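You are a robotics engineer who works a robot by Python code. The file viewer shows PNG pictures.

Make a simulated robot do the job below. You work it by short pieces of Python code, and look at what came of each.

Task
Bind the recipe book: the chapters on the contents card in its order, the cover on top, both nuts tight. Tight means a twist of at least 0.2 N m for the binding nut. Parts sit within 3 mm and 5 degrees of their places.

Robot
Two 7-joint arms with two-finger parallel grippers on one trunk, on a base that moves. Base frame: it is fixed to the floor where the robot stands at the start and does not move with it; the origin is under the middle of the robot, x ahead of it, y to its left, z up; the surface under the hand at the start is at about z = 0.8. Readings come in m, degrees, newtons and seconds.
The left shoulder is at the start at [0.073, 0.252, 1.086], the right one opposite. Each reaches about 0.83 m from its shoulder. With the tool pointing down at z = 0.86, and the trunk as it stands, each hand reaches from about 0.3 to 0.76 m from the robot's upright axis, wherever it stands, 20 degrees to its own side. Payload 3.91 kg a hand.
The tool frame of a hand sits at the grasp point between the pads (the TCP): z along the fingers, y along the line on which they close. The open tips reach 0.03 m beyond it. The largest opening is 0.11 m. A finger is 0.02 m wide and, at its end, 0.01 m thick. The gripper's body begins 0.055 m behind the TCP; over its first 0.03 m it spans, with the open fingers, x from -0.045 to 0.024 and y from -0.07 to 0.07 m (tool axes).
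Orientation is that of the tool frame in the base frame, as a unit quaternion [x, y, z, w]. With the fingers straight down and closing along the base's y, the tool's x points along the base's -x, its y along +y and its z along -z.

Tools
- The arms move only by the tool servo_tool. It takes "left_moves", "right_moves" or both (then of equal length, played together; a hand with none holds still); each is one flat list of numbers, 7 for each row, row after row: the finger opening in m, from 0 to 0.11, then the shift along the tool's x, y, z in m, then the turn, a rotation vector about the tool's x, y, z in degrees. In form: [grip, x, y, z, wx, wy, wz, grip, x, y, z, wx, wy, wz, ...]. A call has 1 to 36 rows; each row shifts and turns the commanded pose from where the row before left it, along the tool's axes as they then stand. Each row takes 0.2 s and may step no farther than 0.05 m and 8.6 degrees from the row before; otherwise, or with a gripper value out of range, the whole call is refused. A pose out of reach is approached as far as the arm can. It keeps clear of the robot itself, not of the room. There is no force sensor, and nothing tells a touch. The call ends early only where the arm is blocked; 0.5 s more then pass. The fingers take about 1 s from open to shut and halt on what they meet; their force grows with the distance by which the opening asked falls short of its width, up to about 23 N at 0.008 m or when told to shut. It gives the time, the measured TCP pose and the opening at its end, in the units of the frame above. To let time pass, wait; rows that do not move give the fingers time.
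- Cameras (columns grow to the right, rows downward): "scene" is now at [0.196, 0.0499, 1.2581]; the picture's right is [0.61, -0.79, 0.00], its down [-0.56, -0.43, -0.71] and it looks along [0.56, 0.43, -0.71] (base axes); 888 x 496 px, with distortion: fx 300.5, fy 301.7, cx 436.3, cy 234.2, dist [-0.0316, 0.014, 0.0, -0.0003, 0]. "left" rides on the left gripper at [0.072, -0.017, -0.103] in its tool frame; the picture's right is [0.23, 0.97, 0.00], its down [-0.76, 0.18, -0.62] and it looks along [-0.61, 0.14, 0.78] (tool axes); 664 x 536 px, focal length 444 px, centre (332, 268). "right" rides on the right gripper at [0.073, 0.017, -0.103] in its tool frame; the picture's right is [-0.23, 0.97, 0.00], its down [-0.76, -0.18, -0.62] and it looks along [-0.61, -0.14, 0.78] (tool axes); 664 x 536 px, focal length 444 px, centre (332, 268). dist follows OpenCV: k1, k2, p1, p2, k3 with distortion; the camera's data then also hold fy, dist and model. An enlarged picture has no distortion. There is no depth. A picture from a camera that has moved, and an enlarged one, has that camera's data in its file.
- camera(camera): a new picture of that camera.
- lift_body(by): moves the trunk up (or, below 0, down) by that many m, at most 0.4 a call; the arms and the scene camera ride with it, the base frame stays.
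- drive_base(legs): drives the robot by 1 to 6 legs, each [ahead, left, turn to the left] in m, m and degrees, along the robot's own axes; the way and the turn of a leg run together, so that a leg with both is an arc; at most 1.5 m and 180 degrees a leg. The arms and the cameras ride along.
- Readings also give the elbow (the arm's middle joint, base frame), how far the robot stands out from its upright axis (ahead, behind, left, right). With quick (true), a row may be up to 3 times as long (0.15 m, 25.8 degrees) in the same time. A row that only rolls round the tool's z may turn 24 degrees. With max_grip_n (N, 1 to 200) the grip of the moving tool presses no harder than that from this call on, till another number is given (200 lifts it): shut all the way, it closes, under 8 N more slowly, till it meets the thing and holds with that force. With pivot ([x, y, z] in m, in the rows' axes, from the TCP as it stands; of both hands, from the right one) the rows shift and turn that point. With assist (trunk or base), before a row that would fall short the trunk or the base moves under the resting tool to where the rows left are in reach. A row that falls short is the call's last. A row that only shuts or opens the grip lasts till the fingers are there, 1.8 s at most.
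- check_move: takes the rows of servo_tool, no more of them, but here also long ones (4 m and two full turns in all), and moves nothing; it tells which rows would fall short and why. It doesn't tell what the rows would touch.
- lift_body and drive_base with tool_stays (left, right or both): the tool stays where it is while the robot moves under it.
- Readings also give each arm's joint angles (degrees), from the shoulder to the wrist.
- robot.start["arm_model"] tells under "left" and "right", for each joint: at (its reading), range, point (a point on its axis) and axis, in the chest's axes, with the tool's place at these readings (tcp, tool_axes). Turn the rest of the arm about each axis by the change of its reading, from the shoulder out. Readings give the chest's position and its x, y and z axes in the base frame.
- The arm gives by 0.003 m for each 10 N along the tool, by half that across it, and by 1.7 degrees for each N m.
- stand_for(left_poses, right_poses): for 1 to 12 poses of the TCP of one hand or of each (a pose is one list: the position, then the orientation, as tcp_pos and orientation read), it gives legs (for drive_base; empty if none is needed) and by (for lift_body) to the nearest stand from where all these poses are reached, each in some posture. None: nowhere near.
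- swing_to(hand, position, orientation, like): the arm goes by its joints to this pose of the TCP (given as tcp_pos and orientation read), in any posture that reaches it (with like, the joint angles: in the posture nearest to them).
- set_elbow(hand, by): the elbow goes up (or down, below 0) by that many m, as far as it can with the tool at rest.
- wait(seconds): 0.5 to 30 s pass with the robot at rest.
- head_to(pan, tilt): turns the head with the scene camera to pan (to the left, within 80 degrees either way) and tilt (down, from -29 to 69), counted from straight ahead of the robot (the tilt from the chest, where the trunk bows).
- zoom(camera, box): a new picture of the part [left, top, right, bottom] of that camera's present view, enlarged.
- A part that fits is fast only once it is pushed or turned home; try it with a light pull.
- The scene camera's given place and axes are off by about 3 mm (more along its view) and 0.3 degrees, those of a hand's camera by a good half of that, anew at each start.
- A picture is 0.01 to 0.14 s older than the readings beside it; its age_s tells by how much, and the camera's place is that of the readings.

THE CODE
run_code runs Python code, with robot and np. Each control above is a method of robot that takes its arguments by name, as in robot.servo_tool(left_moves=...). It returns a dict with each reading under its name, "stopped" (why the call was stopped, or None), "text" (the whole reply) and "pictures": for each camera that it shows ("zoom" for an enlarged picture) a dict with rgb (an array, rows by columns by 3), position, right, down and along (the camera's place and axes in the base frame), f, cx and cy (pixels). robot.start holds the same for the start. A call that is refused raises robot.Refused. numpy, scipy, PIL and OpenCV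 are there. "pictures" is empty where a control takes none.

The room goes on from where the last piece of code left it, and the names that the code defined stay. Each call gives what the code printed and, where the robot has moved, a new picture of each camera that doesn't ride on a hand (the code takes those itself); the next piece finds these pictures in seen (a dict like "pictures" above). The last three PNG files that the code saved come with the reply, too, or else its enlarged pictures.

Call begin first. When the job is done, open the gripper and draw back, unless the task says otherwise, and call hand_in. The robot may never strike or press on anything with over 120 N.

Request:
begin()

```text
The code runs in /workdir/runs/start0.
time_s: 0.0
left_tcp_pos: [0.424, 0.4431, 1.1322]
left_orientation: [-0.001, 1.0, 0.0, 0.0]
left_width: 0.1101
left_joint angles: [19.2, 120.4, 28.9, 98.3, 122.1, -99.2, 21.8]
left_elbow: [0.1308, 0.5316, 1.2579]
right_tcp_pos: [0.4981, 0.0001, 1.0707]
right_orientation: [0.0, 1.0, -0.001, 0.0]
right_width: 0.1098
right_joint angles: [129.7, 7.9, -71.2, 81.5, -83.7, 110.9, -103.8]
right_elbow: [0.4013, -0.2705, 1.1501]
trunk travel left (down, up): [-0.35, 0.164]
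robot x, y, heading: [0.0004, 0.0026, -0.2]
stands out: [0.543, 0.306, 0.609, 0.341]
chest position: [0.056, -0.001, 1.0964]
chest axes: [[0.8595, 0.0, -0.5112], [0.0, 1.0, 0.0], [0.5112, 0.0, 0.8595]]
head pan, tilt: [37.9, 45.1]
at 0 s; pictures: scene
```

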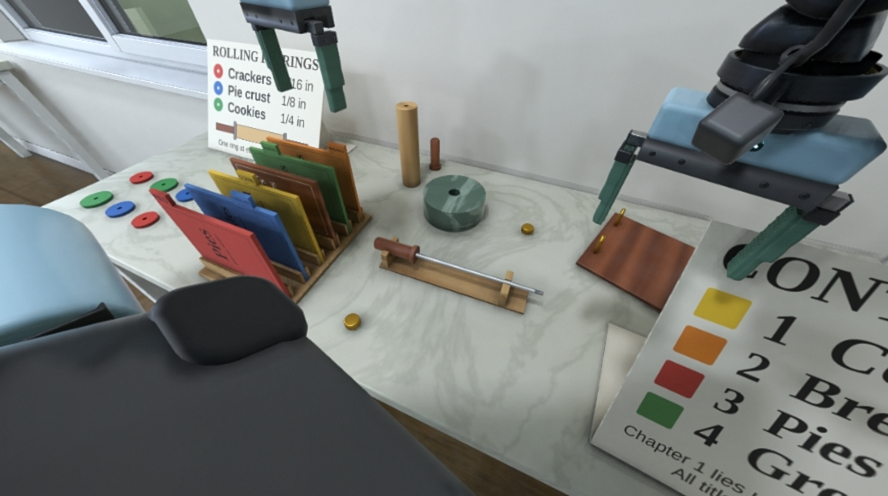

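```python
from PIL import Image
import cv2
def save(p,name):
    Image.fromarray(p['rgb']).save(name)
print(robot.start.keys())
print(robot.start['arm_model'])
r=robot.camera(camera='left');save(r['pictures']['left'],'l.png')
r=robot.camera(camera='right');save(r['pictures']['right'],'r.png')
r=robot.head_to(pan=0,tilt=35)
print(r['text'])
print({k:v for k,v in r['pictures']['scene'].items() if k!='rgb'})
```

```text
dict_keys(['stopped', 'text', 'time_s', 'left_tcp_pos', 'left_orientation', 'left_width', 'left_joint angles', 'left_elbow', 'right_tcp_pos', 'right_orientation', 'right_width', 'right_joint angles', 'right_elbow', 'trunk travel left (down, up)', 'robot x, y, heading', 'stands out', 'chest position', 'chest axes', 'head pan, tilt', 'pictures', 'arm_model'])
{'left': {'at': [19.23, 120.37, 28.92, 98.35, 122.07, -99.2, 21.84], 'range': [[-66.0, 170.0], [-23.0, 147.0], [-147.0, 147.0], [2.0, 144.0], [-164.0, 164.0], [-115.0, 115.0], [-172.0, 172.0]], 'point': [[0.02, 0.182, 0.0], [0.02, 0.252, 0.0], [0.0034, 0.3381, 0.0477], [-0.0148, 0.5318, 0.1793], [0.0527, 0.5202, 0.256], [0.2001, 0.4435, 0.3826], [0.2282, 0.4435, 0.3353]], 'axis': [[0.0, -1.0, 0.0], [0.9442, 0.0, 0.3294], [0.1666, -0.8628, -0.4774], [0.7054, 0.4425, -0.5537], [-0.7058, 0.3672, -0.6058], [-0.3197, -0.9283, -0.1902], [-0.5112, 0.0, 0.8595]], 'slides': [False, False, False, False, False, False, False], 'tcp': [0.2972, 0.4435, 0.2193], 'tool_axes': [[-0.8595, -0.0001, -0.5112], [-0.0001, 1.0, 0.0], [0.5112, 0.0, -0.8595]]}, 'right': {'at': [129.72, 7.93, -71.22, 81.48, -83.74, 110.94, -103.83], 'range': [[-66.0, 170.0], [-23.0, 147.0], [-147.0, 147.0], [2.0, 144.0], [-164.0, 164.0], [-115.0, 115.0], [-172.0, 172.0]], 'point': [[0.02, -0.182, 0.0], [0.02, -0.252, 0.0], [0.0961, -0.2658, 0.0632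], [0.2704, -0.2698, 0.2206], [0.2943, -0.1889, 0.2793], [0.2962, 0.0005, 0.3672], [0.3243, 0.0005, 0.32]], 'axis': [[0.0, -1.0, 0.0], [0.639, 0.0, -0.7692], [0.7619, -0.138, 0.6329], [-0.6392, -0.3188, 0.6999], [0.0089, 0.9069, 0.4212], [-0.8342, 0.239, -0.4971], [0.5119, -0.0001, -0.8591]], 'slides': [False, False, False, False, False, False, False], 'tcp': [0.3934, 0.0005, 0.204], 'tool_axes': [[-0.8591, -0.0001, -0.5119], [-0.0001, 1.0, -0.0001], [0.5119, -0.0001, -0.8591]]}}
time_s: 1.4
left_tcp_pos: [0.424, 0.4431, 1.1322]
left_orientation: [-0.001, 1.0, 0.0, 0.0]
left_width: 0.1101
left_joint angles: [19.2, 120.4, 28.9, 98.3, 122.1, -99.2, 21.8]
left_elbow: [0.1308, 0.5316, 1.2579]
right_tcp_pos: [0.4981, 0.0001, 1.0706]
right_orientation: [0.0, 1.0, -0.001, 0.0]
right_width: 0.1098
right_joint angles: [129.7, 7.9, -71.2, 81.5, -83.7, 110.9, -103.8]
right_elbow: [0.4013, -0.2705, 1.1501]
trunk travel left (down, up): [-0.35, 0.164]
robot x, y, heading: [0.0004, 0.0026, -0.2]
stands out: [0.543, 0.306, 0.609, 0.341]
chest position: [0.056, -0.001, 1.0964]
chest axes: [[0.8595, 0.0, -0.5112], [0.0, 1.0, 0.0], [0.5112, 0.0, 0.8595]]
head pan, tilt: [0.1, 35.0]
Traceback (most recent call last):
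  File "code1", line 12, in <module>
    print({k:v for k,v in r['pictures']['scene'].items() if k!='rgb'})
                          ~~~~~~~~~~~~~^^^^^^^^^
KeyError: 'scene'
at 1 s; pictures: scene, l.png, r.png
```

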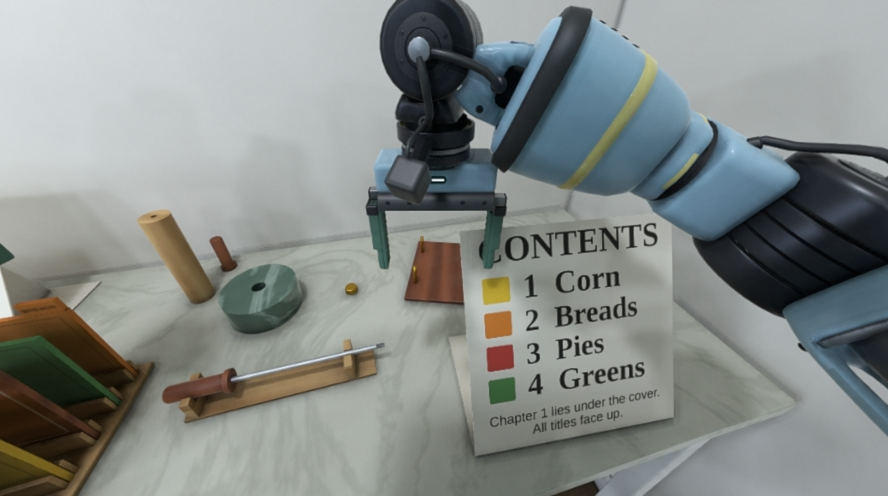

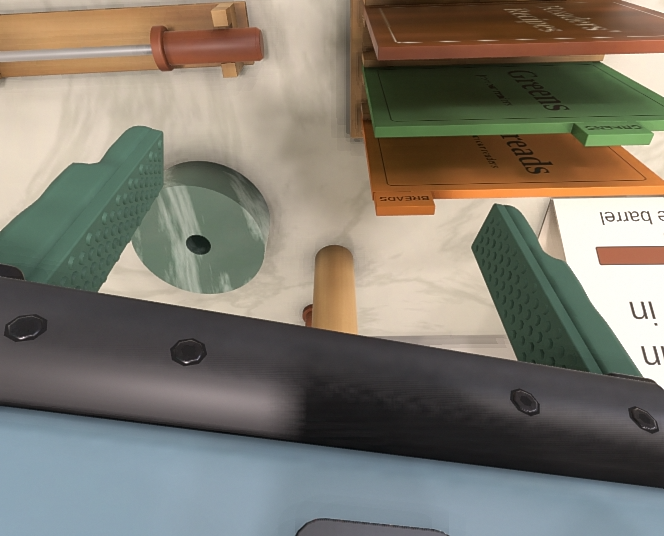

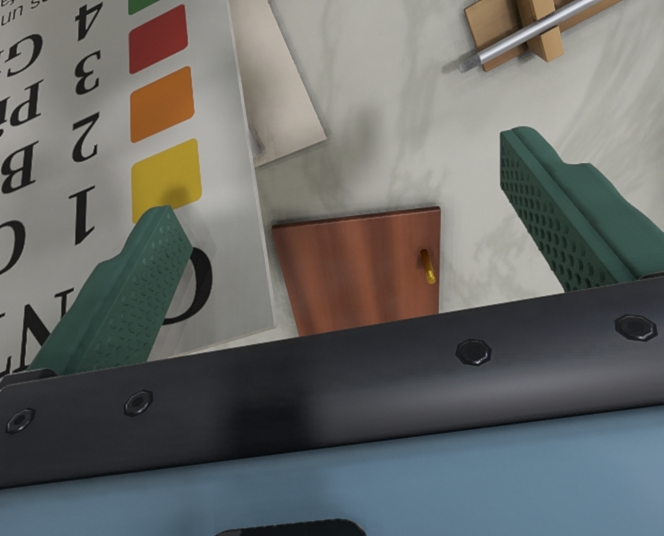

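```python
def info(p): return {k:(np.round(v,4).tolist() if not isinstance(v,str) else v) for k,v in p.items() if k!='rgb'}
print(info(seen['scene']))
S0=robot.start['pictures']['scene']; S1=seen['scene']
print(info(S0))
r=robot.zoom(camera='scene',box=[440,200,700,470]);save(r['pictures']['zoom'],'a.png')
r=robot.zoom(camera='scene',box=[330,220,480,320]);save(r['pictures']['zoom'],'b.png');Z1=r['pictures']['zoom']
print(info(Z1))
r=robot.head_to(pan=55,tilt=40)
r=robot.camera(camera='scene'); S2=r['pictures']['scene']; print(info(S2))
```

```text
{'position': [0.2199, 0.0001, 1.2731], 'right': [0.0011, -1.0, 0.0], 'down': [-0.573, -0.0006, -0.8195], 'along': [0.8195, 0.0009, -0.573], 'f': 300.5, 'cx': 436.3, 'cy': 234.2, 'fy': 301.7, 'dist': [-0.0316, 0.014, 0.0, -0.0003, 0.0], 'model': 'radial', 'age_s': 0.048}
{'position': [0.196, 0.0499, 1.2581], 'right': [0.6137, -0.7896, 0.0], 'down': [-0.559, -0.4344, -0.7063], 'along': [0.5577, 0.4334, -0.7079], 'f': 300.5, 'cx': 436.3, 'cy': 234.2, 'fy': 301.7, 'dist': [-0.0316, 0.014, 0.0, -0.0003, 0.0], 'model': 'radial', 'age_s': 0.046}
{'position': [0.2199, 0.0001, 1.2731], 'right': [0.0011, -1.0, 0.0], 'down': [-0.573, -0.0006, -0.8195], 'along': [0.8195, 0.0009, -0.573], 'f': 1493.9, 'cx': 600.7, 'cy': 70.7, 'age_s': 0.048}
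{'position': [0.1805, 0.0696, 1.2654], 'right': [0.8194, -0.5732, 0.0], 'down': [-0.369, -0.5276, -0.7652], 'along': [0.4386, 0.627, -0.6438], 'f': 300.5, 'cx': 436.3, 'cy': 234.2, 'fy': 301.7, 'dist': [-0.0316, 0.014, 0.0, -0.0003, 0.0], 'model': 'radial', 'age_s': 0.049}
at 3 s; pictures: scene, a.png, b.png
```

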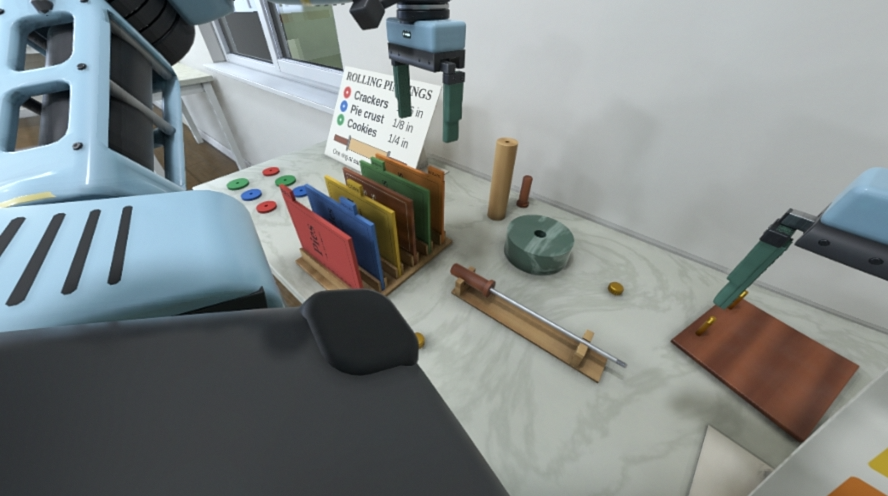

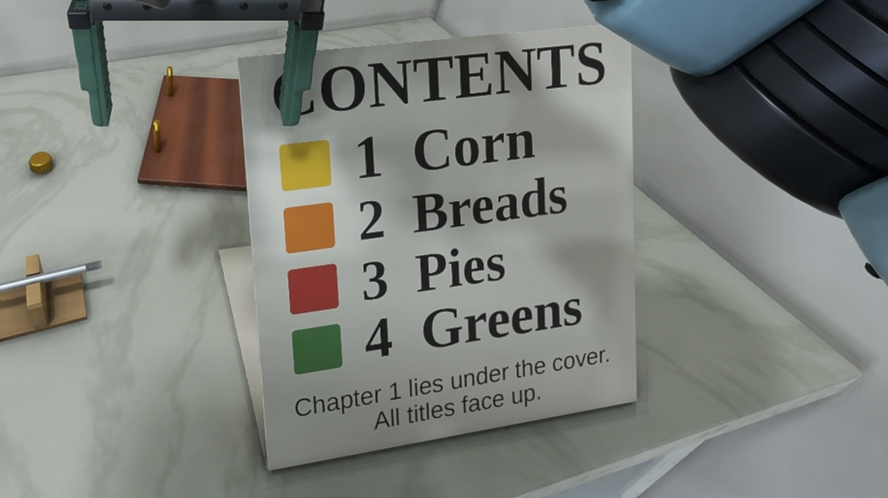

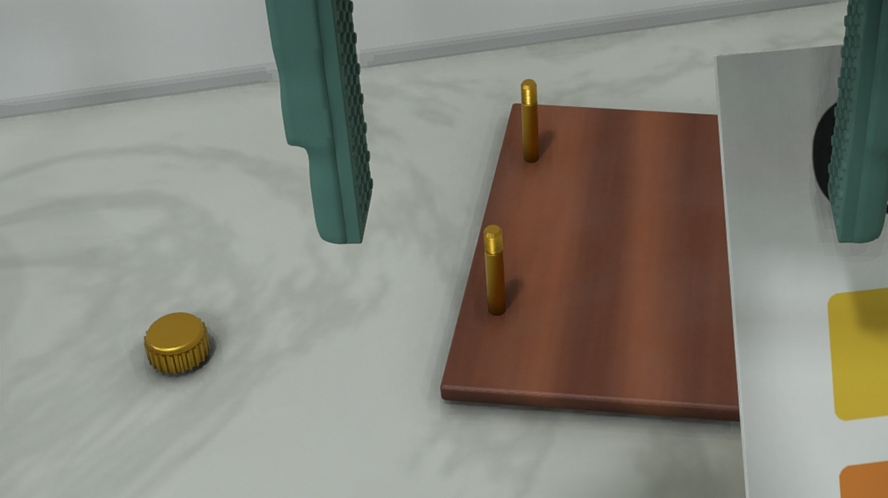

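```python
r=robot.zoom(camera='scene',box=[260,140,480,310]);save(r['pictures']['zoom'],'a.png');Z2=r['pictures']['zoom']
r=robot.zoom(camera='scene',box=[660,270,880,450]);save(r['pictures']['zoom'],'b.png');Z3=r['pictures']['zoom']
r=robot.zoom(camera='left',box=[330,0,664,260]);save(r['pictures']['zoom'],'c.png');Z4=r['pictures']['zoom']
print(info(Z2),info(Z3),info(Z4))
```

```text
{'position': [0.1805, 0.0696, 1.2654], 'right': [0.8194, -0.5732, 0.0], 'down': [-0.369, -0.5276, -0.7652], 'along': [0.4386, 0.627, -0.6438], 'f': 874.5, 'cx': 639.4, 'cy': 276.1, 'age_s': 0.049} {'position': [0.1805, 0.0696, 1.2654], 'right': [0.8194, -0.5732, 0.0], 'down': [-0.369, -0.5276, -0.7652], 'along': [0.4386, 0.627, -0.6438], 'f': 817.2, 'cx': -408.6, 'cy': -97.4, 'age_s': 0.049} {'position': [0.3513, 0.4253, 1.2372], 'right': [-0.2279, 0.9736, -0.0004], 'down': [0.7616, 0.1786, 0.623], 'along': [0.6067, 0.1417, -0.7823], 'f': 883.5, 'cx': 4.0, 'cy': 532.8, 'age_s': 0.03}
at 3 s; pictures: a.png, b.png, c.png
```

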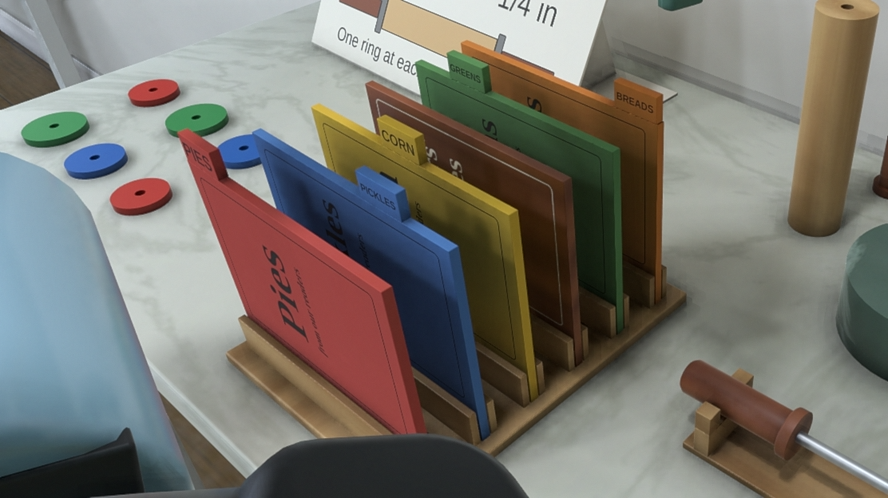

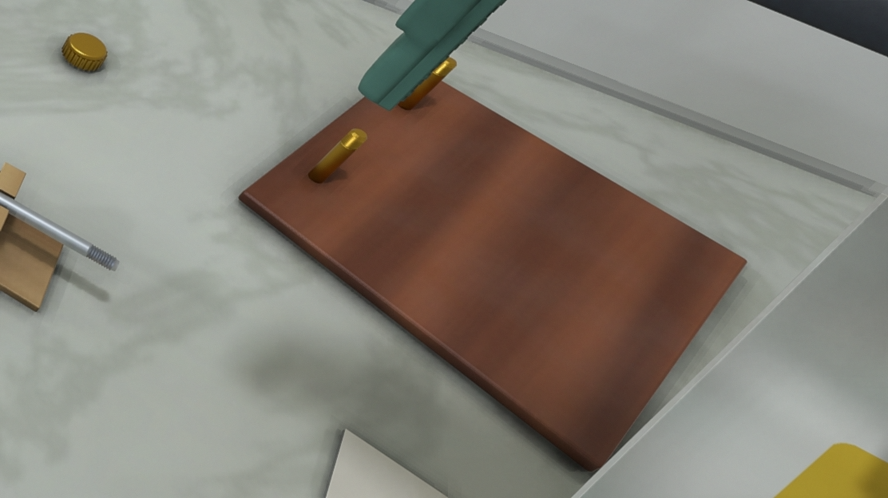

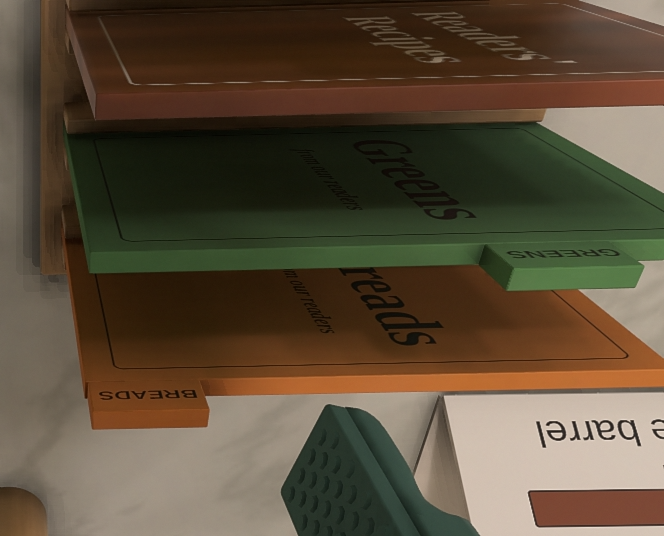

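```python
from scipy.spatial.transform import Rotation as Rot
from scipy.optimize import least_squares
np.set_printoptions(precision=4,suppress=True)
def KD(p):
    K=np.array([[p['f'],0,p['cx']],[0,p.get('fy',p['f']),p['cy']],[0,0,1.]])
    D=np.array(p.get('dist',[0,0,0,0,0]),float)
    return K,D
def RC(p): return np.array([p['right'],p['down'],p['along']],float).T
def ray(p,uv):
    K,D=KD(p)
    n=cv2.undistortPoints(np.array([[uv]],float),K,D)[0,0]
    d=RC(p)@np.array([n[0],n[1],1]); return np.array(p['position'],float),d/np.linalg.norm(d)
def onz(p,uv,z):
    o,d=ray(p,uv); return o+d*(z-o[2])/d[2]
def onplane(p,uv,P0,n):
    o,d=ray(p,uv); return o+d*np.dot(np.array(P0)-o,n)/np.dot(d,n)
def proj(p,X):
    K,D=KD(p); X=np.atleast_2d(X).astype(float)
    c=(X-np.array(p['position']))@RC(p)
    uv,_=cv2.projectPoints(c,np.zeros(3),np.zeros(3),K,D); return uv[:,0]
def tri(*obs):
    A=np.zeros((3,3));b=np.zeros(3)
    for p,uv in obs:
        o,d=ray(p,uv);M=np.eye(3)-np.outer(d,d);A+=M;b+=M@o
    X=np.linalg.solve(A,b)
    return X,[np.round(proj(p,X)[0]-uv,1) for p,uv in obs]
R0=robot.camera(camera='right')['pictures']['right']
L0=robot.camera(camera='left')['pictures']['left']
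print('base near-left corner top',tri((Z1,(442,387)),(Z3,(240,194)),(R0,(440,208))))
print('post1 top',tri((Z1,(493,228)),(Z3,(360,134)),(R0,(431,281))))
print('post1 bottom',tri((Z1,(496,311)),(Z3,(317,176)),(R0,(424,254))))
print('post2 top',tri((Z1,(529,82)),(Z3,(450,62))))
print('nut',tri((Z1,(176,331)),(Z3,(86,46))))
for n,uv in dict(nl=(240,194),nr=(595,466),fr=(746,261)).items(): print(n,onz(Z3,uv,0.808))
print('fl',onz(Z1,(513,104),0.808))
print('card',[onz(S1,uv,0.8) for uv in [(475,455),(674,417),(449,336)]])
print('card top',tri((S1,(461,231)),(S0,(710,221)),(R0,(275,327))))
print('table',[onz(S1,uv,0.8) for uv in [(795,403),(568,207),(560,493),(100,272)]])
print('rack',[onz(Z2,uv,0.808) for uv in [(227,352),(686,291)]])
print('green top right',tri((Z2,(619,148)),(Z4,(90,272))))
print('brown top right',tri((Z2,(572,177)),(Z4,(97,119))))
print('orange tab',tri((Z2,(663,93)),(Z4,(92,428))))
print('nut2',onz(S0,(352,319),0.81))
```

```text
base near-left corner top (array([0.6639, 0.0659, 0.8026]), [array([ 4.6, -7.2]), array([-7.6, -5.4]), array([-3.2, -2.6])])
post1 top (array([0.7061, 0.0445, 0.8559]), [array([ 4.9, -9.1]), array([-8.4, -4.9]), array([-3.1, -3.6])])
post1 bottom (array([0.7115, 0.045 , 0.8053]), [array([  6., -14.]), array([-10.9,  -4.4]), array([-3.4, -4.2])])
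post2 top (array([0.7573, 0.0326, 0.892 ]), [array([-0.6, -1.4]), array([-0.2,  1.2])])
nut (array([0.651 , 0.171 , 0.8443]), [array([-0.2, -0.3]), array([-0. ,  0.3])])
nl [0.6582 0.0616 0.808 ]
nr [ 0.6454 -0.1025  0.808 ]
fr [ 0.8504 -0.1239  0.808 ]
fl [0.8544 0.047  0.808 ]
card [array([ 0.378 , -0.0521,  0.8   ]), array([ 0.4246, -0.3531,  0.8   ]), array([ 0.5679, -0.0231,  0.8   ])]
card top (array([ 0.5442, -0.0331,  1.0531]), [array([ 1., -1.]), array([-2. , -0.3]), array([-0.7, -2.4])])
table [array([ 0.4462, -0.5512,  0.8   ]), array([ 1.0472, -0.4174,  0.8   ]), array([ 0.3373, -0.1537,  0.8   ]), array([0.7404, 0.7952, 0.8   ])]
rack [array([0.1935, 0.618 , 0.808 ]), array([0.512 , 0.4787, 0.808 ])]
green top right (array([0.4519, 0.4781, 0.9627]), [array([ 2.4, -0.8]), array([ 3.1, -4.3])])
brown top right (array([0.4082, 0.4667, 0.9626]), [array([ 1.4, -0.3]), array([ 2. , -2.7])])
orange tab (array([0.4955, 0.49  , 0.984 ]), [array([ 2.1, -1.1]), array([ 2.7, -4. ])])
nut2 [0.3081 0.3132 0.81  ]
at 3 s; pictures: none, as the robot has not moved
```

```python
r=robot.head_to(pan=-60,tilt=35)
S3=robot.camera(camera='scene')['pictures']['scene'];save(S3,'a.png')
r=robot.head_to(pan=-30,tilt=65)
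S4=robot.camera(camera='scene')['pictures']['scene'];save(S4,'b.png')
r=robot.head_to(pan=15,tilt=65)
S5=robot.camera(camera='scene')['pictures']['scene']
```

```text
at 8 s; pictures: scene, a.png, b.png
```

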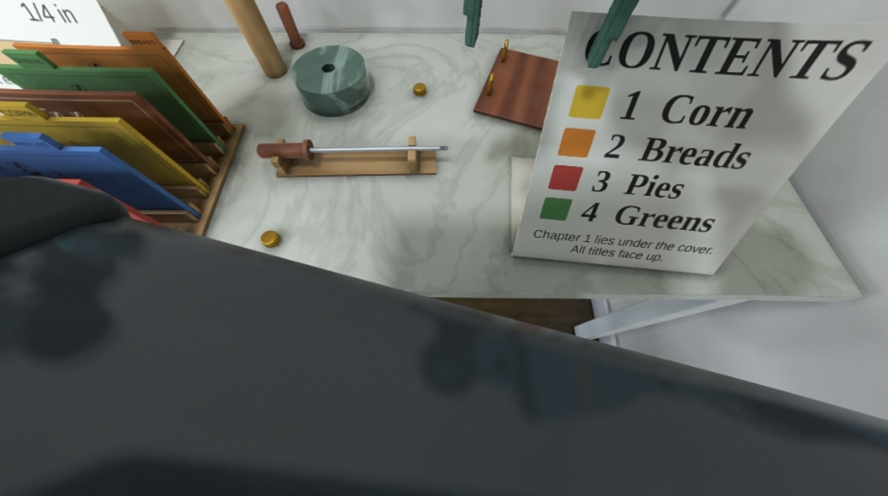

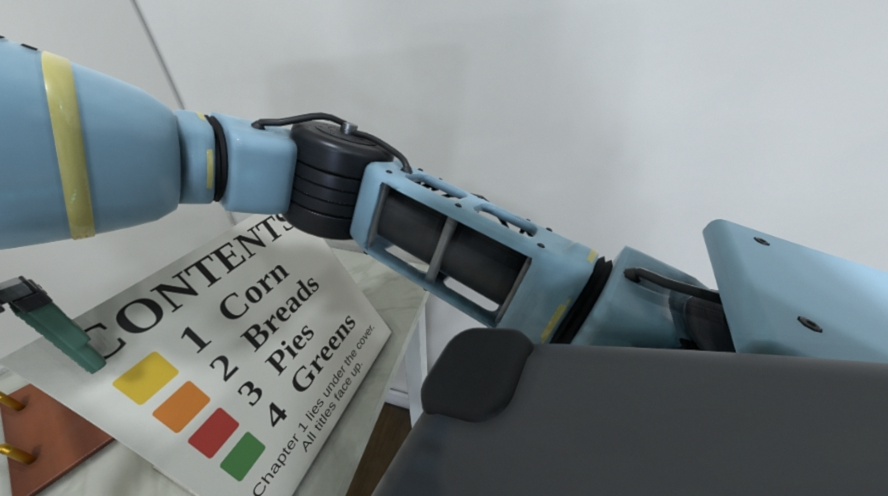

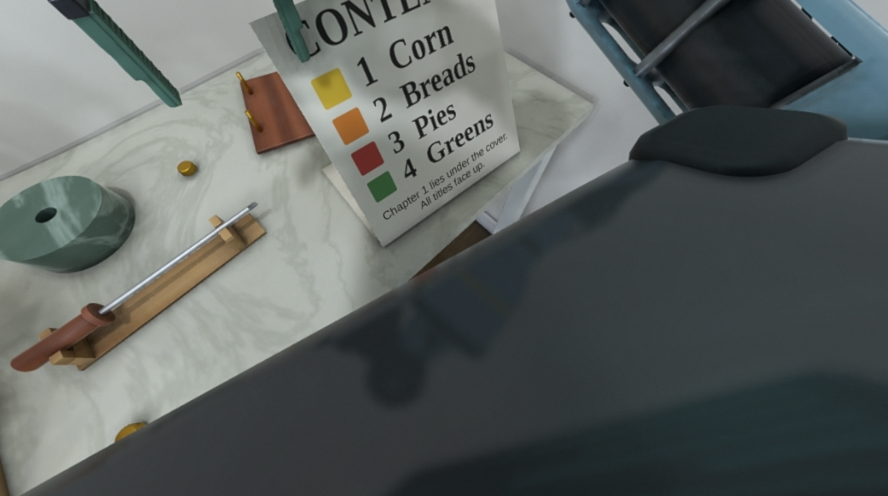

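```python
import time
print('floor/wall',onz(S4,(492,232),0),onz(S3,(400,421),0),onz(S3,(385,415),0))
r=robot.lift_body(by=0.16)
print(r['text'])
r=robot.head_to(pan=5,tilt=45)
```

```text
floor/wall [ 0.564  -0.5413  0.    ] [ 0.5706 -0.4718  0.    ] [ 0.6356 -0.4598  0.    ]
time_s: 10.8
left_tcp_pos: [0.4249, 0.4449, 1.2904]
left_orientation: [0.0, 1.0, -0.001, -0.001]
left_width: 0.1101
left_joint angles: [-14.8, 130.5, 28.1, 85.4, 126.8, -91.9, 14.2]
left_elbow: [0.123, 0.4944, 1.4546]
right_tcp_pos: [0.5007, 0.0001, 1.2293]
right_orientation: [0.0, 1.0, 0.0, -0.001]
right_width: 0.1098
right_joint angles: [109.9, 3.7, -77.7, 63.5, -85.1, 106.7, -118.2]
right_elbow: [0.3331, -0.2439, 1.3296]
trunk travel left (down, up): [-0.51, 0.004]
robot x, y, heading: [0.0006, 0.0026, -0.2]
stands out: [0.551, 0.28, 0.572, 0.318]
chest position: [-0.0106, 0.0009, 1.2584]
chest axes: [[0.9892, -0.0001, -0.1465], [0.0001, 1.0, -0.0002], [0.1465, 0.0002, 0.9892]]
head pan, tilt: [15.1, 65.1]
at 12 s; pictures: scene
```

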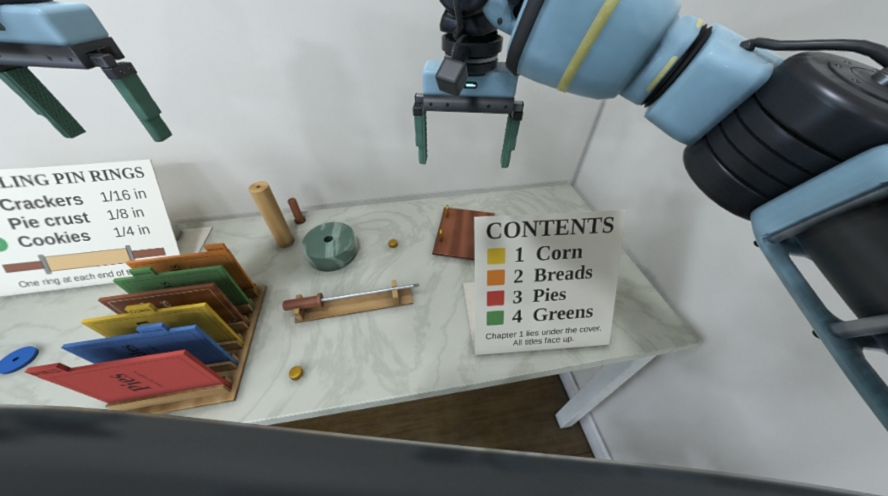

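```python
AM=robot.start['arm_model']
ST={}
def upd(r):
    for k,v in r.items():
        if k not in('pictures','text'): ST[k]=v
    return r
def rd():
    return upd(robot.wait(seconds=0.5))
def pose(h):
    return np.array(ST[h+'_tcp_pos'],float),Rot.from_quat(ST[h+'_orientation']).as_matrix()
def chest():
    return np.array(ST['chest position'],float),np.array(ST['chest axes'],float).T
def rotm(ax,a):
    x,y,z=ax;c=np.cos(a);s=np.sin(a);C=1-c
    return np.array([[c+x*x*C,x*y*C-z*s,x*z*C+y*s],[y*x*C+z*s,c+y*y*C,y*z*C-x*s],[z*x*C-y*s,z*y*C+x*s,c+z*z*C]])
_AM={h:dict(at=np.array(m['at']),pt=np.array(m['point']),ax=np.array(m['axis'])/np.linalg.norm(m['axis'],axis=1)[:,None],tcp=np.array(m['tcp']),T=Rot.from_matrix(np.array(m['tool_axes']).T).as_matrix(),rng=np.array(m['range'])) for h,m in AM.items()}
def fk(h,q,ch=None,full=False):
    m=_AM[h]; c,C=ch if ch is not None else chest()
    R=C.copy();t=c.copy();P=[];A=[]
    for i in range(7):
        P.append(R@m['pt'][i]+t);A.append(R@m['ax'][i])
        Ri=rotm(m['ax'][i],np.radians(q[i]-m['at'][i]))
        t=t+R@(m['pt'][i]-Ri@m['pt'][i]);R=R@Ri
    if full: return R@m['tcp']+t,R@m['T'],np.array(P),np.array(A)
    return R@m['tcp']+t,R@m['T']
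r=rd()
for h in('left','right'):
    p,R,P,A=fk(h,ST[h+'_joint angles'],full=True);print(p,pose(h)[0]);print(R-pose(h)[1]);print(P,ST[h+'_elbow'])
def cam(c): 
    r=robot.camera(camera=c);upd(r);return r['pictures'][c]
def zoom(c,box):
    r=robot.zoom(camera=c,box=[int(b) for b in box]);upd(r);return r['pictures']['zoom']
def rows_to(p0,R0,p1,R1,g,step=0.04,astep=7.0,nmin=1):
    rv=Rot.from_matrix(R0.T@R1).as_rotvec()
    n=max(nmin,int(np.ceil(np.linalg.norm(p1-p0)/step)),int(np.ceil(np.degrees(np.linalg.norm(rv))/astep)))
    rows=[];R=R0.copy()
    for i in range(n):
        rows.append([g,*(R.T@(p1-p0)/n),*np.degrees(rv/n)])
        R=R@Rot.from_rotvec(rv/n).as_matrix()
    return rows
GR={'left':0.11,'right':0.11}
def play(h,rows,**kw):
    r=None
    for i in range(0,len(rows),36):
        r=upd(robot.servo_tool(**{h+'_moves':[float(x) for row in rows[i:i+36] for x in row]},**kw))
        if r['stopped']: print('STOPPED',r['stopped']);break
    return r
def brief(h):
    p,R=pose(h);print(h,'p',p,'z',R[:,2],'y',R[:,1],'w',ST[h+'_width'],'q',ST[h+'_joint angles'],'elb',ST[h+'_elbow'])
def goto(h,p=None,R=None,g=None,step=0.04,astep=7.0,nmin=1,quiet=False,**kw):
    p0,R0=pose(h)
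    if g is not None: GR[h]=g
    p=p0 if p is None else np.array(p,float);R=R0 if R is None else R
    r=play(h,rows_to(p0,R0,p,R,GR[h],step,astep,nmin),**kw)
    p2,R2=pose(h)
    if not quiet: print(h,'err mm',np.round((p2-p)*1000,1),'deg',np.round(np.degrees(Rot.from_matrix(R2@R.T).as_rotvec()),2),'q',ST[h+'_joint angles'],'w',ST[h+'_width'])
    return r
def check(h,p,R):
    p0,R0=pose(h)
    rows=rows_to(p0,R0,np.array(p,float),R,GR[h])
    return robot.check_move(**{h+'_moves':[float(x) for row in rows for x in row]})['text']
def Rzy(z,y):
    z=np.array(z,float);z/=np.linalg.norm(z);y=np.array(y,float);y=y-z*(y@z);y/=np.linalg.norm(y)
    return np.array([np.cross(y,z),y,z]).T
S6=seen['scene']
print(info(S6))
print('table',[onz(S6,uv,0.8) for uv in [(703,343),(570,182),(270,425),(190,219)]])
print('leg foot',onz(S6,(560,428),0),onz(S6,(575,420),0),'skirting',onz(S6,(597,458),0),onz(S6,(560,378),0))
print('card top',tri((S6,(474,217)),(S1,(461,231)),(R0,(275,327))),tri((S6,(621,210)),(S1,(671,213))))
```

```text
[0.4253 0.4428 1.2916] [0.4236 0.443  1.2926]
[[-0.     -0.0026  0.0017]
 [-0.0026  0.      0.0012]
 [-0.0017  0.0012 -0.    ]]
[[0.0091 0.1813 1.2549]
 [0.0091 0.2513 1.2549]
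 [0.0345 0.3272 1.3146]
 [0.1221 0.4952 1.4534]
 [0.2227 0.4944 1.4746]
 [0.425  0.4429 1.4816]
 [0.4251 0.4429 1.4266]] [0.123, 0.4944, 1.4546]
[ 0.5    -0.      1.2289] [ 0.4985 -0.0002  1.2291]
[[-0.     -0.0009  0.0016]
 [-0.0009 -0.      0.0011]
 [-0.0016  0.0011 -0.    ]]
[[ 0.0091 -0.1827  1.2549]
 [ 0.0091 -0.2527  1.2549]
 [ 0.1067 -0.2592  1.2749]
 [ 0.335  -0.2449  1.3283]
 [ 0.4054 -0.1766  1.359 ]
 [ 0.4998 -0.0002  1.4189]
 [ 0.4998 -0.0002  1.3639]] [0.3324, -0.2447, 1.3274]
{'position': [0.0974, 0.007, 1.4413], 'right': [0.0861, -0.9963, 0.0], 'down': [-0.7054, -0.061, -0.7062], 'along': [0.7036, 0.0608, -0.708], 'f': 300.5, 'cx': 436.3, 'cy': 234.2, 'fy': 301.7, 'dist': [-0.0316, 0.014, 0.0, -0.0003, 0.0], 'model': 'radial', 'age_s': 0.038}
table [array([ 0.4437, -0.5647,  0.8   ]), array([ 1.0458, -0.4041,  0.8   ]), array([0.209 , 0.3279, 0.8   ]), array([0.735 , 0.8589, 0.8   ])]
leg foot [ 0.4428 -0.4805  0.    ] [ 0.4776 -0.5499  0.    ] skirting [ 0.3506 -0.6058 -0.    ] [ 0.6468 -0.52    0.    ]
card top (array([ 0.5389, -0.0303,  1.0551]), [array([ 1.1, -1.7]), array([-0.7, -0. ]), array([ 1.4, -9.2])]) (array([ 0.5517, -0.3032,  1.0765]), [array([0.4, 0.8]), array([-0.8, -1.1])])
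at 13 s; pictures: scene
```

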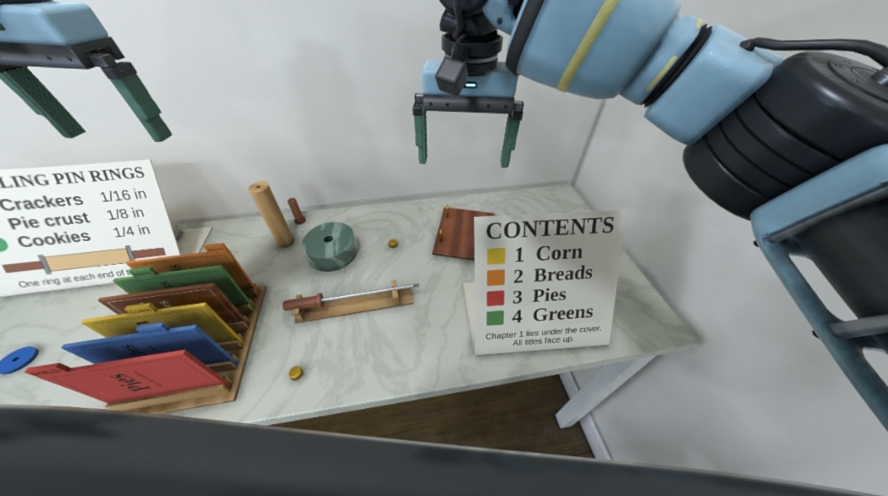

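```python
p,R=pose('left')
def Rz(a): return rotm((0,0,1),np.radians(a))
def Rax(ax,a): 
    ax=np.array(ax,float);return rotm(ax/np.linalg.norm(ax),np.radians(a))
R1=Rz(-135)@R
print(check('left',p,R1))
goto('left',p,R1)
R2=Rax((-1,1,0),15)@R1
print(R2)
goto('left',p,R2)
LB1=cam('left');save(LB1,'a.png');print(info(LB1))
```

```text
every row is in reach
left err mm [-0.4  0.5  0. ] deg [-0.06  0.17  0.14] q [-24.3, 123.2, 46.7, 85.3, 117.2, -100.7, -115.4] w 0.1101
[[ 0.6844  0.7054 -0.1844]
 [ 0.6816 -0.7088 -0.1816]
 [-0.2588 -0.0014 -0.9659]]
left err mm [ 0.6 -0.7  0.1] deg [ 0.26 -0.26  0.04] q [-30.5, 126.3, 47.7, 73.2, 128.6, -108.0, -121.0] w 0.1101
{'position': [0.4809, 0.5222, 1.3749], 'right': [0.8428, -0.5353, -0.0567], 'down': [-0.2855, -0.5339, 0.7959], 'along': [-0.4563, -0.6546, -0.6027], 'f': 444.4, 'cx': 332.0, 'cy': 268.0, 'age_s': 0.031}
at 18 s; pictures: scene, a.png
```

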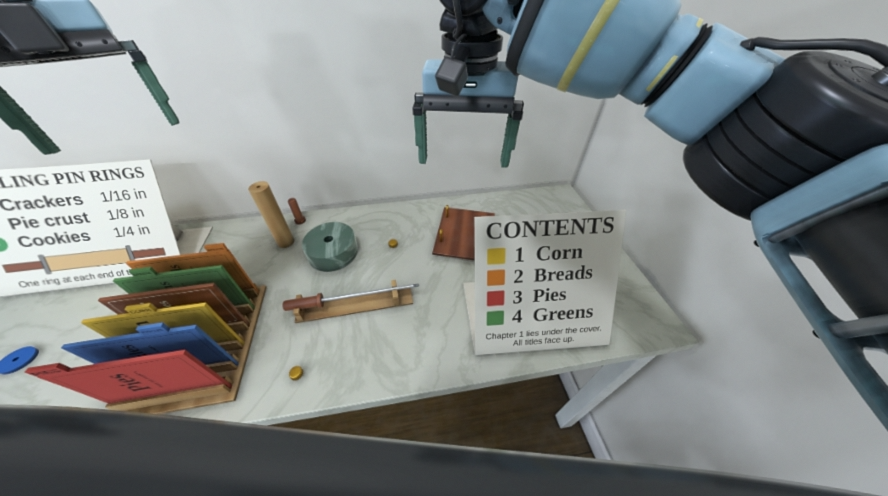

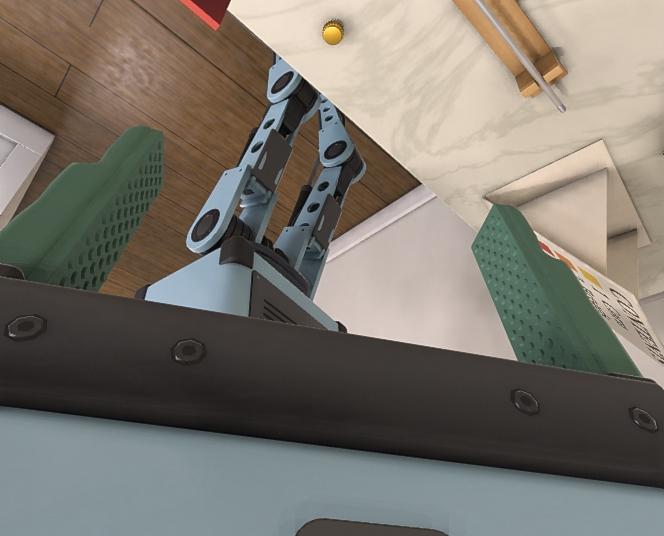

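```python
p,R=pose('left')
R3=Rax((-1,1,0),22)@R
p3=p+np.array([0.0,0.12,-0.08])
print(check('left',p3,R3))
goto('left',p3,R3)
LB2=cam('left');save(LB2,'a.png');print(info(LB2))
r=robot.head_to(pan=78,tilt=40)
```

```text
left hand would fall short: row 4 (row 4: joint 5, 6 at its end (1 is at the shoulder); short by 0.024 m and 4.0 degrees; no clear posture reaches the last pose from here; it does with the base 0.1 m ahead and 0.0 to the left; it does with the tool turned by [27.0, -3.0, -13.0] degrees about the base axes; with assist the robot looks for a place from which the rows are in reach)
left err mm [ -1.1 -18.4  12.4] deg [ 2.46 -2.29  0.  ] q [-44.0, 140.0, 5.7, 38.8, 162.5, -115.6, -160.2] w 0.1101
{'position': [0.4947, 0.6379, 1.2714], 'right': [0.8227, -0.5545, -0.1253], 'down': [-0.0821, -0.3341, 0.939], 'along': [-0.5626, -0.7622, -0.3203], 'f': 444.4, 'cx': 332.0, 'cy': 268.0, 'age_s': 0.049}
at 21 s; pictures: scene, a.png
```

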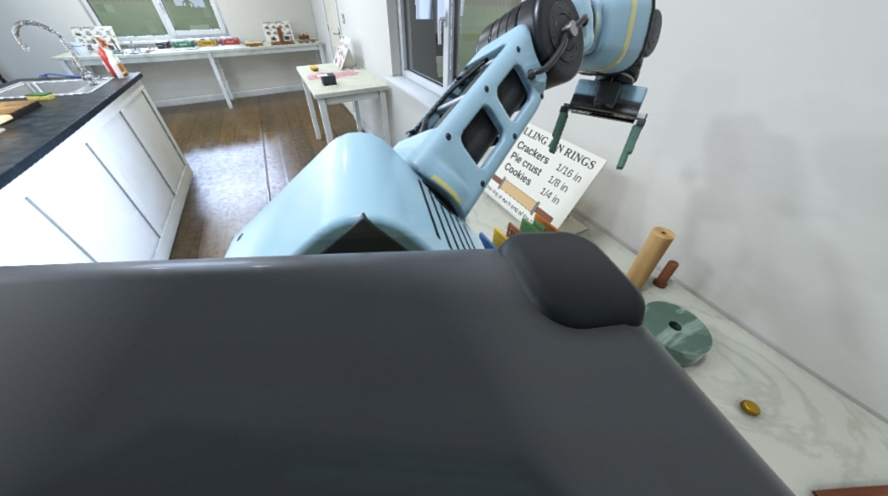

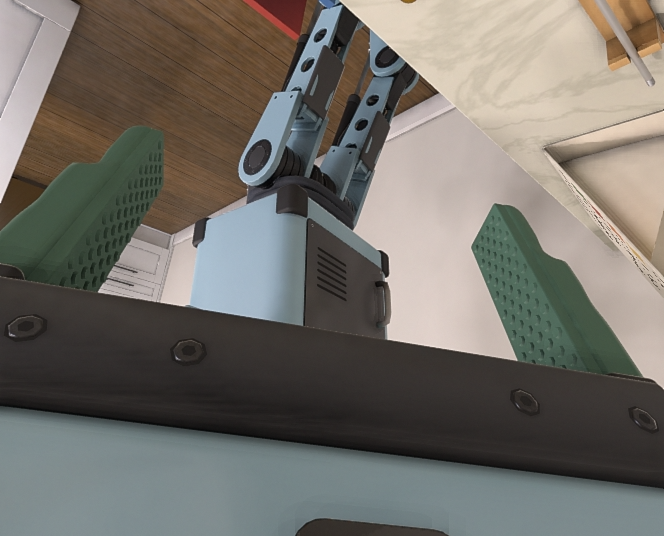

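```python
print('torso fl corner',tri((LB1,(237,250)),(LB2,(290,200))))
print('torso rl corner',tri((LB1,(143,293)),(LB2,(200,228))))
print('torso fr corner',tri((LB1,(343,328)),(LB2,(385,262))))
print('hip',tri((LB1,(205,222)),(LB2,(258,158))))
print('rknee',tri((LB1,(338,150)),(LB2,(385,57))))
print('lknee',onplane(LB1,(283,82),(0,0.14,0),(0,1,0)))
print('island',onz(seen['scene'],(192,178),0),onz(seen['scene'],(166,258),0))
RD=Rzy((0,0,-1),(0,1,0))
goto('left',(0.424,0.443,1.29),R2)
goto('left',(0.424,0.443,1.29),R1)
goto('left',(0.424,0.443,1.29),RD)
r=robot.head_to(pan=5,tilt=45)
```

```text
torso fl corner (array([0.0498, 0.1675, 0.9484]), [array([-1.7,  0.5]), array([ 1.6, -0.4])])
torso rl corner (array([-0.1471,  0.1794,  0.974 ]), [array([-1.8,  0.5]), array([ 1.5, -0.5])])
torso fr corner (array([ 0.0865, -0.0909,  0.9634]), [array([-0.8,  0.3]), array([ 0.7, -0.1])])
hip (array([-0.045 ,  0.171 ,  0.8484]), [array([-0.2,  0.1]), array([ 0.2, -0. ])])
rknee (array([ 0.0587, -0.061 ,  0.4582]), [array([-2.7,  0.6]), array([ 3. , -0.5])])
lknee [0.0395 0.14   0.4201]
island [-1.7674  3.0985  0.    ] [-1.4943  1.9079  0.    ]
left err mm [-1.2 -1.1  0.6] deg [ 0.04 -0.33  0.11] q [-21.2, 135.0, 24.2, 73.8, 141.7, -98.8, -129.7] w 0.1101
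left err mm [ 0.8  1.7 -1.4] deg [-0.23 -0.02  0.04] q [-13.5, 134.2, 21.7, 85.3, 131.0, -87.9, -123.6] w 0.1101
left err mm [ 1.4 -1.1  0.8] deg [ 0.23  0.11 -0.11] q [-14.6, 133.2, 24.0, 85.3, 129.5, -89.1, 12.4] w 0.1101
at 30 s; pictures: scene
```

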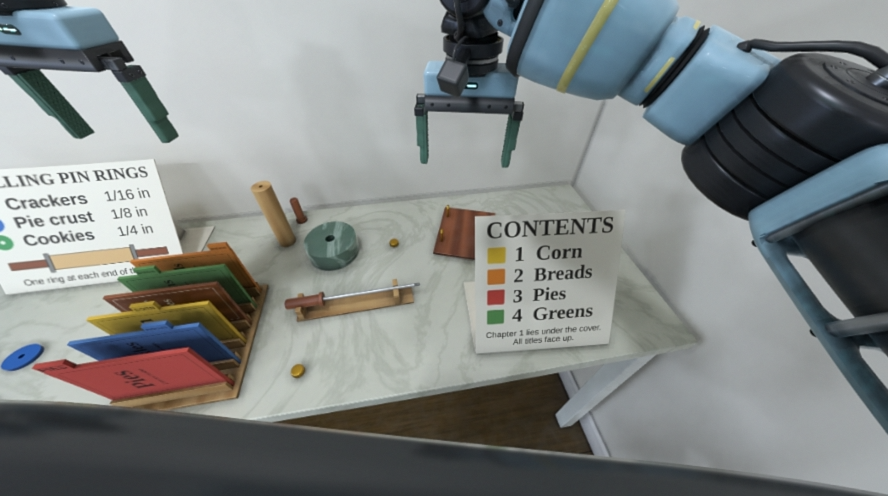

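```python
print(onz(S6,(621,210),1.055),onz(S1,(671,213),1.055),onz(S6,(474,217),1.055))
def ik(h,p,R,q0,ch=None,iters=60,margin=3):
    q=np.array(q0,float);lo=_AM[h]['rng'][:,0]+margin;hi=_AM[h]['rng'][:,1]-margin
    for it in range(iters):
        pp,RR,P,A=fk(h,q,ch,True)
        e=np.r_[p-pp,0.3*Rot.from_matrix(R@RR.T).as_rotvec()]
        if np.linalg.norm(e)<2e-4: return q,True
        J=np.vstack([np.cross(A,pp-P).T,0.3*A.T])
        for k in range(2):
            dq=np.degrees(J.T@np.linalg.solve(J@J.T+1e-4*np.eye(6),e))
            bl=((q<=lo+1e-6)&(dq<0))|((q>=hi-1e-6)&(dq>0))
            if not bl.any():break
            J[:,bl]=0
        dq*=min(1,25/max(1e-9,np.abs(dq).max()))
        q=np.clip(q+dq,lo,hi)
    return q,False
TH=np.radians(14.7);U=np.array([np.cos(TH),np.sin(TH),0]);V=np.array([-np.sin(TH),np.cos(TH),0]);Z=np.array([0,0,1.])
CARD=np.array([[0.378,-0.052,0.8],[0.425,-0.353,0.8],[0.587,-0.330,1.057],[0.540,-0.029,1.057]])
def d_card(X):
    o=CARD[0];e1=CARD[1]-o;l1=np.linalg.norm(e1);e1=e1/l1;e2=CARD[3]-o;e2=e2-e1*(e2@e1);l2=np.linalg.norm(e2);e2=e2/l2
    a=np.clip((X-o)@e1,0,l1);b=np.clip((X-o)@e2,0,l2)
    return np.linalg.norm(X-(o+a[:,None]*e1+b[:,None]*e2),axis=1)
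def spheres(h,q,ch=None):
    p,R,P,A=fk(h,q,ch,True);S=[]
    for t in np.linspace(0,1,6): S.append([*(P[1]+t*(P[3]-P[1])),0.065])
    for t in np.linspace(0,1,8): S.append([*(P[3]+t*(P[5]-P[3])),0.068])
    for zz in(-0.14,-0.1): S.append([*(p+R@[0,0,zz]),0.045])
    for yy in(-0.045,0,0.045): S.append([*(p+R@[-0.01,yy,-0.075]),0.04])
    S.append([*(p+R@[0.072,0,-0.11]),0.035])
    return np.array(S)
def clear(h,q,ch=None):
    S=spheres(h,q,ch);X=S[:,:3];r=S[:,3]
    return dict(card=(d_card(X)-r).min(),rwall=(X@V+0.67-r).min(),bwall=(0.90-X@U-r).min())
def chest_at(x,y,hd,lift=1.0):
    cx=0.056+lift*(-0.0666);cz=1.0964+lift*0.162;pt=30.7+lift*(-22.3)
    return np.array([x,y,0])+Rz(hd)@[cx,0,cz],Rz(hd)@Rax((0,1,0),pt)
Aax=np.array([0.997,-0.082,0]);Aax/=np.linalg.norm(Aax);Bax=np.cross(Aax,Z);NL=np.array([0.662,0.064,0.806])
def ins_pose(s,th,ysign,phi=0):
    d=Bax*np.cos(np.radians(th))+Z*np.sin(np.radians(th));n=np.cross(d,Aax)
    p=NL+Aax*s+Bax*0.015+Z*0.035+d*0.135
    return p,Rzy(Rax(n,phi)@(-d),ysign*n)
rng=np.random.default_rng(0)
t0=time.time()
def sols(h,p,R,ch,n=12):
    out=[]
    for i in range(n):
        q,ok=ik(h,p,R,rng.uniform(_AM[h]['rng'][:,0]*0.7,_AM[h]['rng'][:,1]*0.8),ch,40)
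        if ok: out.append(q)
    return out
for h,stands in (('right',[(0.17,-0.15,15),(0.17,-0.1,35),(0.13,-0.1,60),(0.17,0.0,15)]),('left',[(0.17,-0.25,0),(0.15,-0.25,-20),(0.12,-0.25,-45)])):
  for u,v,hd in stands:
    xy=u*U+v*V;ch=chest_at(xy[0],xy[1],hd,0.9)
    for s in(0.1,0.16):
      for ys in(1,-1):
        p,R=ins_pose(s,15,ys)
        so=sols(h,p,R,ch)
        if so:
            b=max(so,key=lambda q:min(clear(h,q,ch).values()))
            print(h,u,v,hd,s,ys,len(so),np.round(b),{k:round(x,3) for k,x in clear(h,b,ch).items()})
        else: print(h,u,v,hd,s,ys,'none')
print(time.time()-t0)
```

```text
[ 0.5808 -0.3215  1.055 ] [ 0.585  -0.3356  1.055 ] [ 0.534  -0.0282  1.055 ]
right 0.17 -0.15 15 0.1 1 5 [ 58.  39. -75.  72. 157. -35. -17.] {'card': np.float64(0.01), 'rwall': np.float64(0.016), 'bwall': np.float64(0.168)}
right 0.17 -0.15 15 0.1 -1 6 [ 55.  38. -70.  72. -28.  36. -14.] {'card': np.float64(0.009), 'rwall': np.float64(0.019), 'bwall': np.float64(0.13)}
right 0.17 -0.15 15 0.16 1 8 [  77.   30. -110.   51.   19.   47.  143.] {'card': np.float64(0.003), 'rwall': np.float64(0.06), 'bwall': np.float64(0.112)}
right 0.17 -0.15 15 0.16 -1 8 [  86.   25. -135.   51. -133.  -52.  131.] {'card': np.float64(0.008), 'rwall': np.float64(0.081), 'bwall': np.float64(0.073)}
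right 0.17 -0.1 35 0.1 1 9 [  92.   64. -142.   89.   57.   47.  104.] {'card': np.float64(0.031), 'rwall': np.float64(0.053), 'bwall': np.float64(0.168)}
right 0.17 -0.1 35 0.1 -1 10 [  93.    7.  144.   89.  -54. -109.  106.] {'card': np.float64(0.049), 'rwall': np.float64(0.152), 'bwall': np.float64(0.13)}
right 0.17 -0.1 35 0.16 1 9 [  91.   58. -143.   74. -126.  -54.  -65.] {'card': np.float64(0.053), 'rwall': np.float64(0.078), 'bwall': np.float64(0.112)}
right 0.17 -0.1 35 0.16 -1 9 [ 92.  12. 143.  74. 126. 104. -65.] {'card': np.float64(0.061), 'rwall': np.float64(0.133), 'bwall': np.float64(0.073)}
right 0.13 -0.1 60 0.1 1 7 [  62.   92. -123.   93. -119.  -58.  -82.] {'card': np.float64(0.047), 'rwall': np.float64(0.101), 'bwall': np.float64(0.168)}
right 0.13 -0.1 60 0.1 -1 6 [-54.  98. -17.  93.  71.  67. -87.] {'card': np.float64(0.064), 'rwall': np.float64(0.135), 'bwall': np.float64(0.13)}
right 0.13 -0.1 60 0.16 1 7 [ 30.  89. -88.  79.  55.  61. 110.] {'card': np.float64(0.07), 'rwall': np.float64(0.112), 'bwall': np.float64(0.112)}
right 0.13 -0.1 60 0.16 -1 8 [  50.   89. -109.   79.   56.   62.  -70.] {'card': np.float64(0.071), 'rwall': np.float64(0.114), 'bwall': np.float64(0.073)}
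right 0.17 0.0 15 0.1 1 6 [  89.   40. -142.   59.   45.   62.  127.] {'card': np.float64(-0.027), 'rwall': np.float64(0.152), 'bwall': np.float64(0.168)}
right 0.17 0.0 15 0.1 -1 8 [ 88.   1. 137.  59. 125. 104. -57.] {'card': np.float64(-0.016), 'rwall': np.float64(0.153), 'bwall': np.float64(0.13)}
right 0.17 0.0 15 0.16 1 10 [  79.   28. -142.   25.   46.   77.  141.] {'card': np.float64(-0.045), 'rwall': np.float64(0.133), 'bwall': np.float64(0.112)}
right 0.17 0.0 15 0.16 -1 7 [ 79.  13. 144.  25. 121.  92. -41.] {'card': np.float64(-0.045), 'rwall': np.float64(0.133), 'bwall': np.float64(0.073)}
left 0.17 -0.25 0 0.1 1 none
left 0.17 -0.25 0 0.1 -1 none
left 0.17 -0.25 0 0.16 1 none
left 0.17 -0.25 0 0.16 -1 none
left 0.15 -0.25 -20 0.1 1 6 [  87.    2. -140.   49.  -97.  112. -114.] {'card': np.float64(0.018), 'rwall': np.float64(0.152), 'bwall': np.float64(0.168)}
left 0.15 -0.25 -20 0.1 -1 4 [  87.    2. -141.   49.   83. -112. -114.] {'card': np.float64(0.018), 'rwall': np.float64(0.152), 'bwall': np.float64(0.13)}
left 0.15 -0.25 -20 0.16 1 none
left 0.15 -0.25 -20 0.16 -1 none
left 0.12 -0.25 -45 0.1 1 9 [  93.   38. -142.   79.  -93.  108.  -95.] {'card': np.float64(0.079), 'rwall': np.float64(0.153), 'bwall': np.float64(0.168)}
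left 0.12 -0.25 -45 0.1 -1 7 [  91.   40. -137.   79.  -96.  111.   85.] {'card': np.float64(0.077), 'rwall': np.float64(0.152), 'bwall': np.float64(0.13)}
left 0.12 -0.25 -45 0.16 1 8 [  88.   37. -134.   63.   78. -110.   71.] {'card': np.float64(0.067), 'rwall': np.float64(0.133), 'bwall': np.float64(0.112)}
left 0.12 -0.25 -45 0.16 -1 5 [  89.   36. -138.   63.  -98.  108.   72.] {'card': np.float64(0.071), 'rwall': np.float64(0.133), 'bwall': np.float64(0.073)}
3.324841022491455
at 30 s; pictures: none, as the robot has not moved
```

```python
print('cabinet corner',onz(LB1,(54,137),0),onz(LB1,(0,104),0),onz(LB2,(80,5),0))
def base(): 
    return np.array(ST['robot x, y, heading'],float)
def drive_to(u,v,hd,**kw):
    x,y,h=base();t=u*U+v*V
    d=Rz(-h)@np.array([t[0]-x,t[1]-y,0]);dh=hd-h
    legs=[]
    if np.linalg.norm(d)>0.003: legs.append([float(d[0]),float(d[1]),0.])
    if abs(dh)>0.5: legs.append([0.,0.,float(dh)])
    r=upd(robot.drive_base(legs=legs,**kw))
    x,y,h=base();print('base u,v,hd',np.array([x,y,0])@U,np.array([x,y,0])@V,h,r['stopped'])
    return r
try:
    r=drive_to(0.08,-0.05,15)
except Exception as e: print(e)
print(r['text'])
```

```text
cabinet corner [-1.0612  0.2438  0.    ] [-1.0977  0.4294  0.    ] [-1.054  0.243  0.   ]
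base u,v,hd 0.07575141274406741 -0.05212881609319304 14.9 None
time_s: 32.4
left_tcp_pos: [0.3823, 0.5086, 1.2907]
left_orientation: [-0.131, 0.991, 0.001, 0.0]
left_width: 0.1101
left_joint angles: [-14.6, 133.2, 23.9, 85.4, 129.5, -89.1, 12.3]
left_elbow: [0.0772, 0.4681, 1.4645]
right_tcp_pos: [0.57, 0.0999, 1.2313]
right_orientation: [-0.132, 0.991, 0.001, 0.001]
right_width: 0.1098
right_joint angles: [109.0, 3.5, -77.9, 62.9, -85.4, 106.4, -118.7]
right_elbow: [0.4732, -0.1768, 1.3333]
trunk travel left (down, up): [-0.512, 0.002]
robot x, y, heading: [0.0865, -0.0312, 14.9]
stands out: [0.548, 0.28, 0.562, 0.317]
chest position: [0.0761, -0.0342, 1.2602]
chest axes: [[0.9567, 0.2602, -0.1302], [-0.2625, 0.9649, -0.0002], [0.1255, 0.0344, 0.9915]]
head pan, tilt: [5.1, 45.1]
at 32 s; pictures: scene
```

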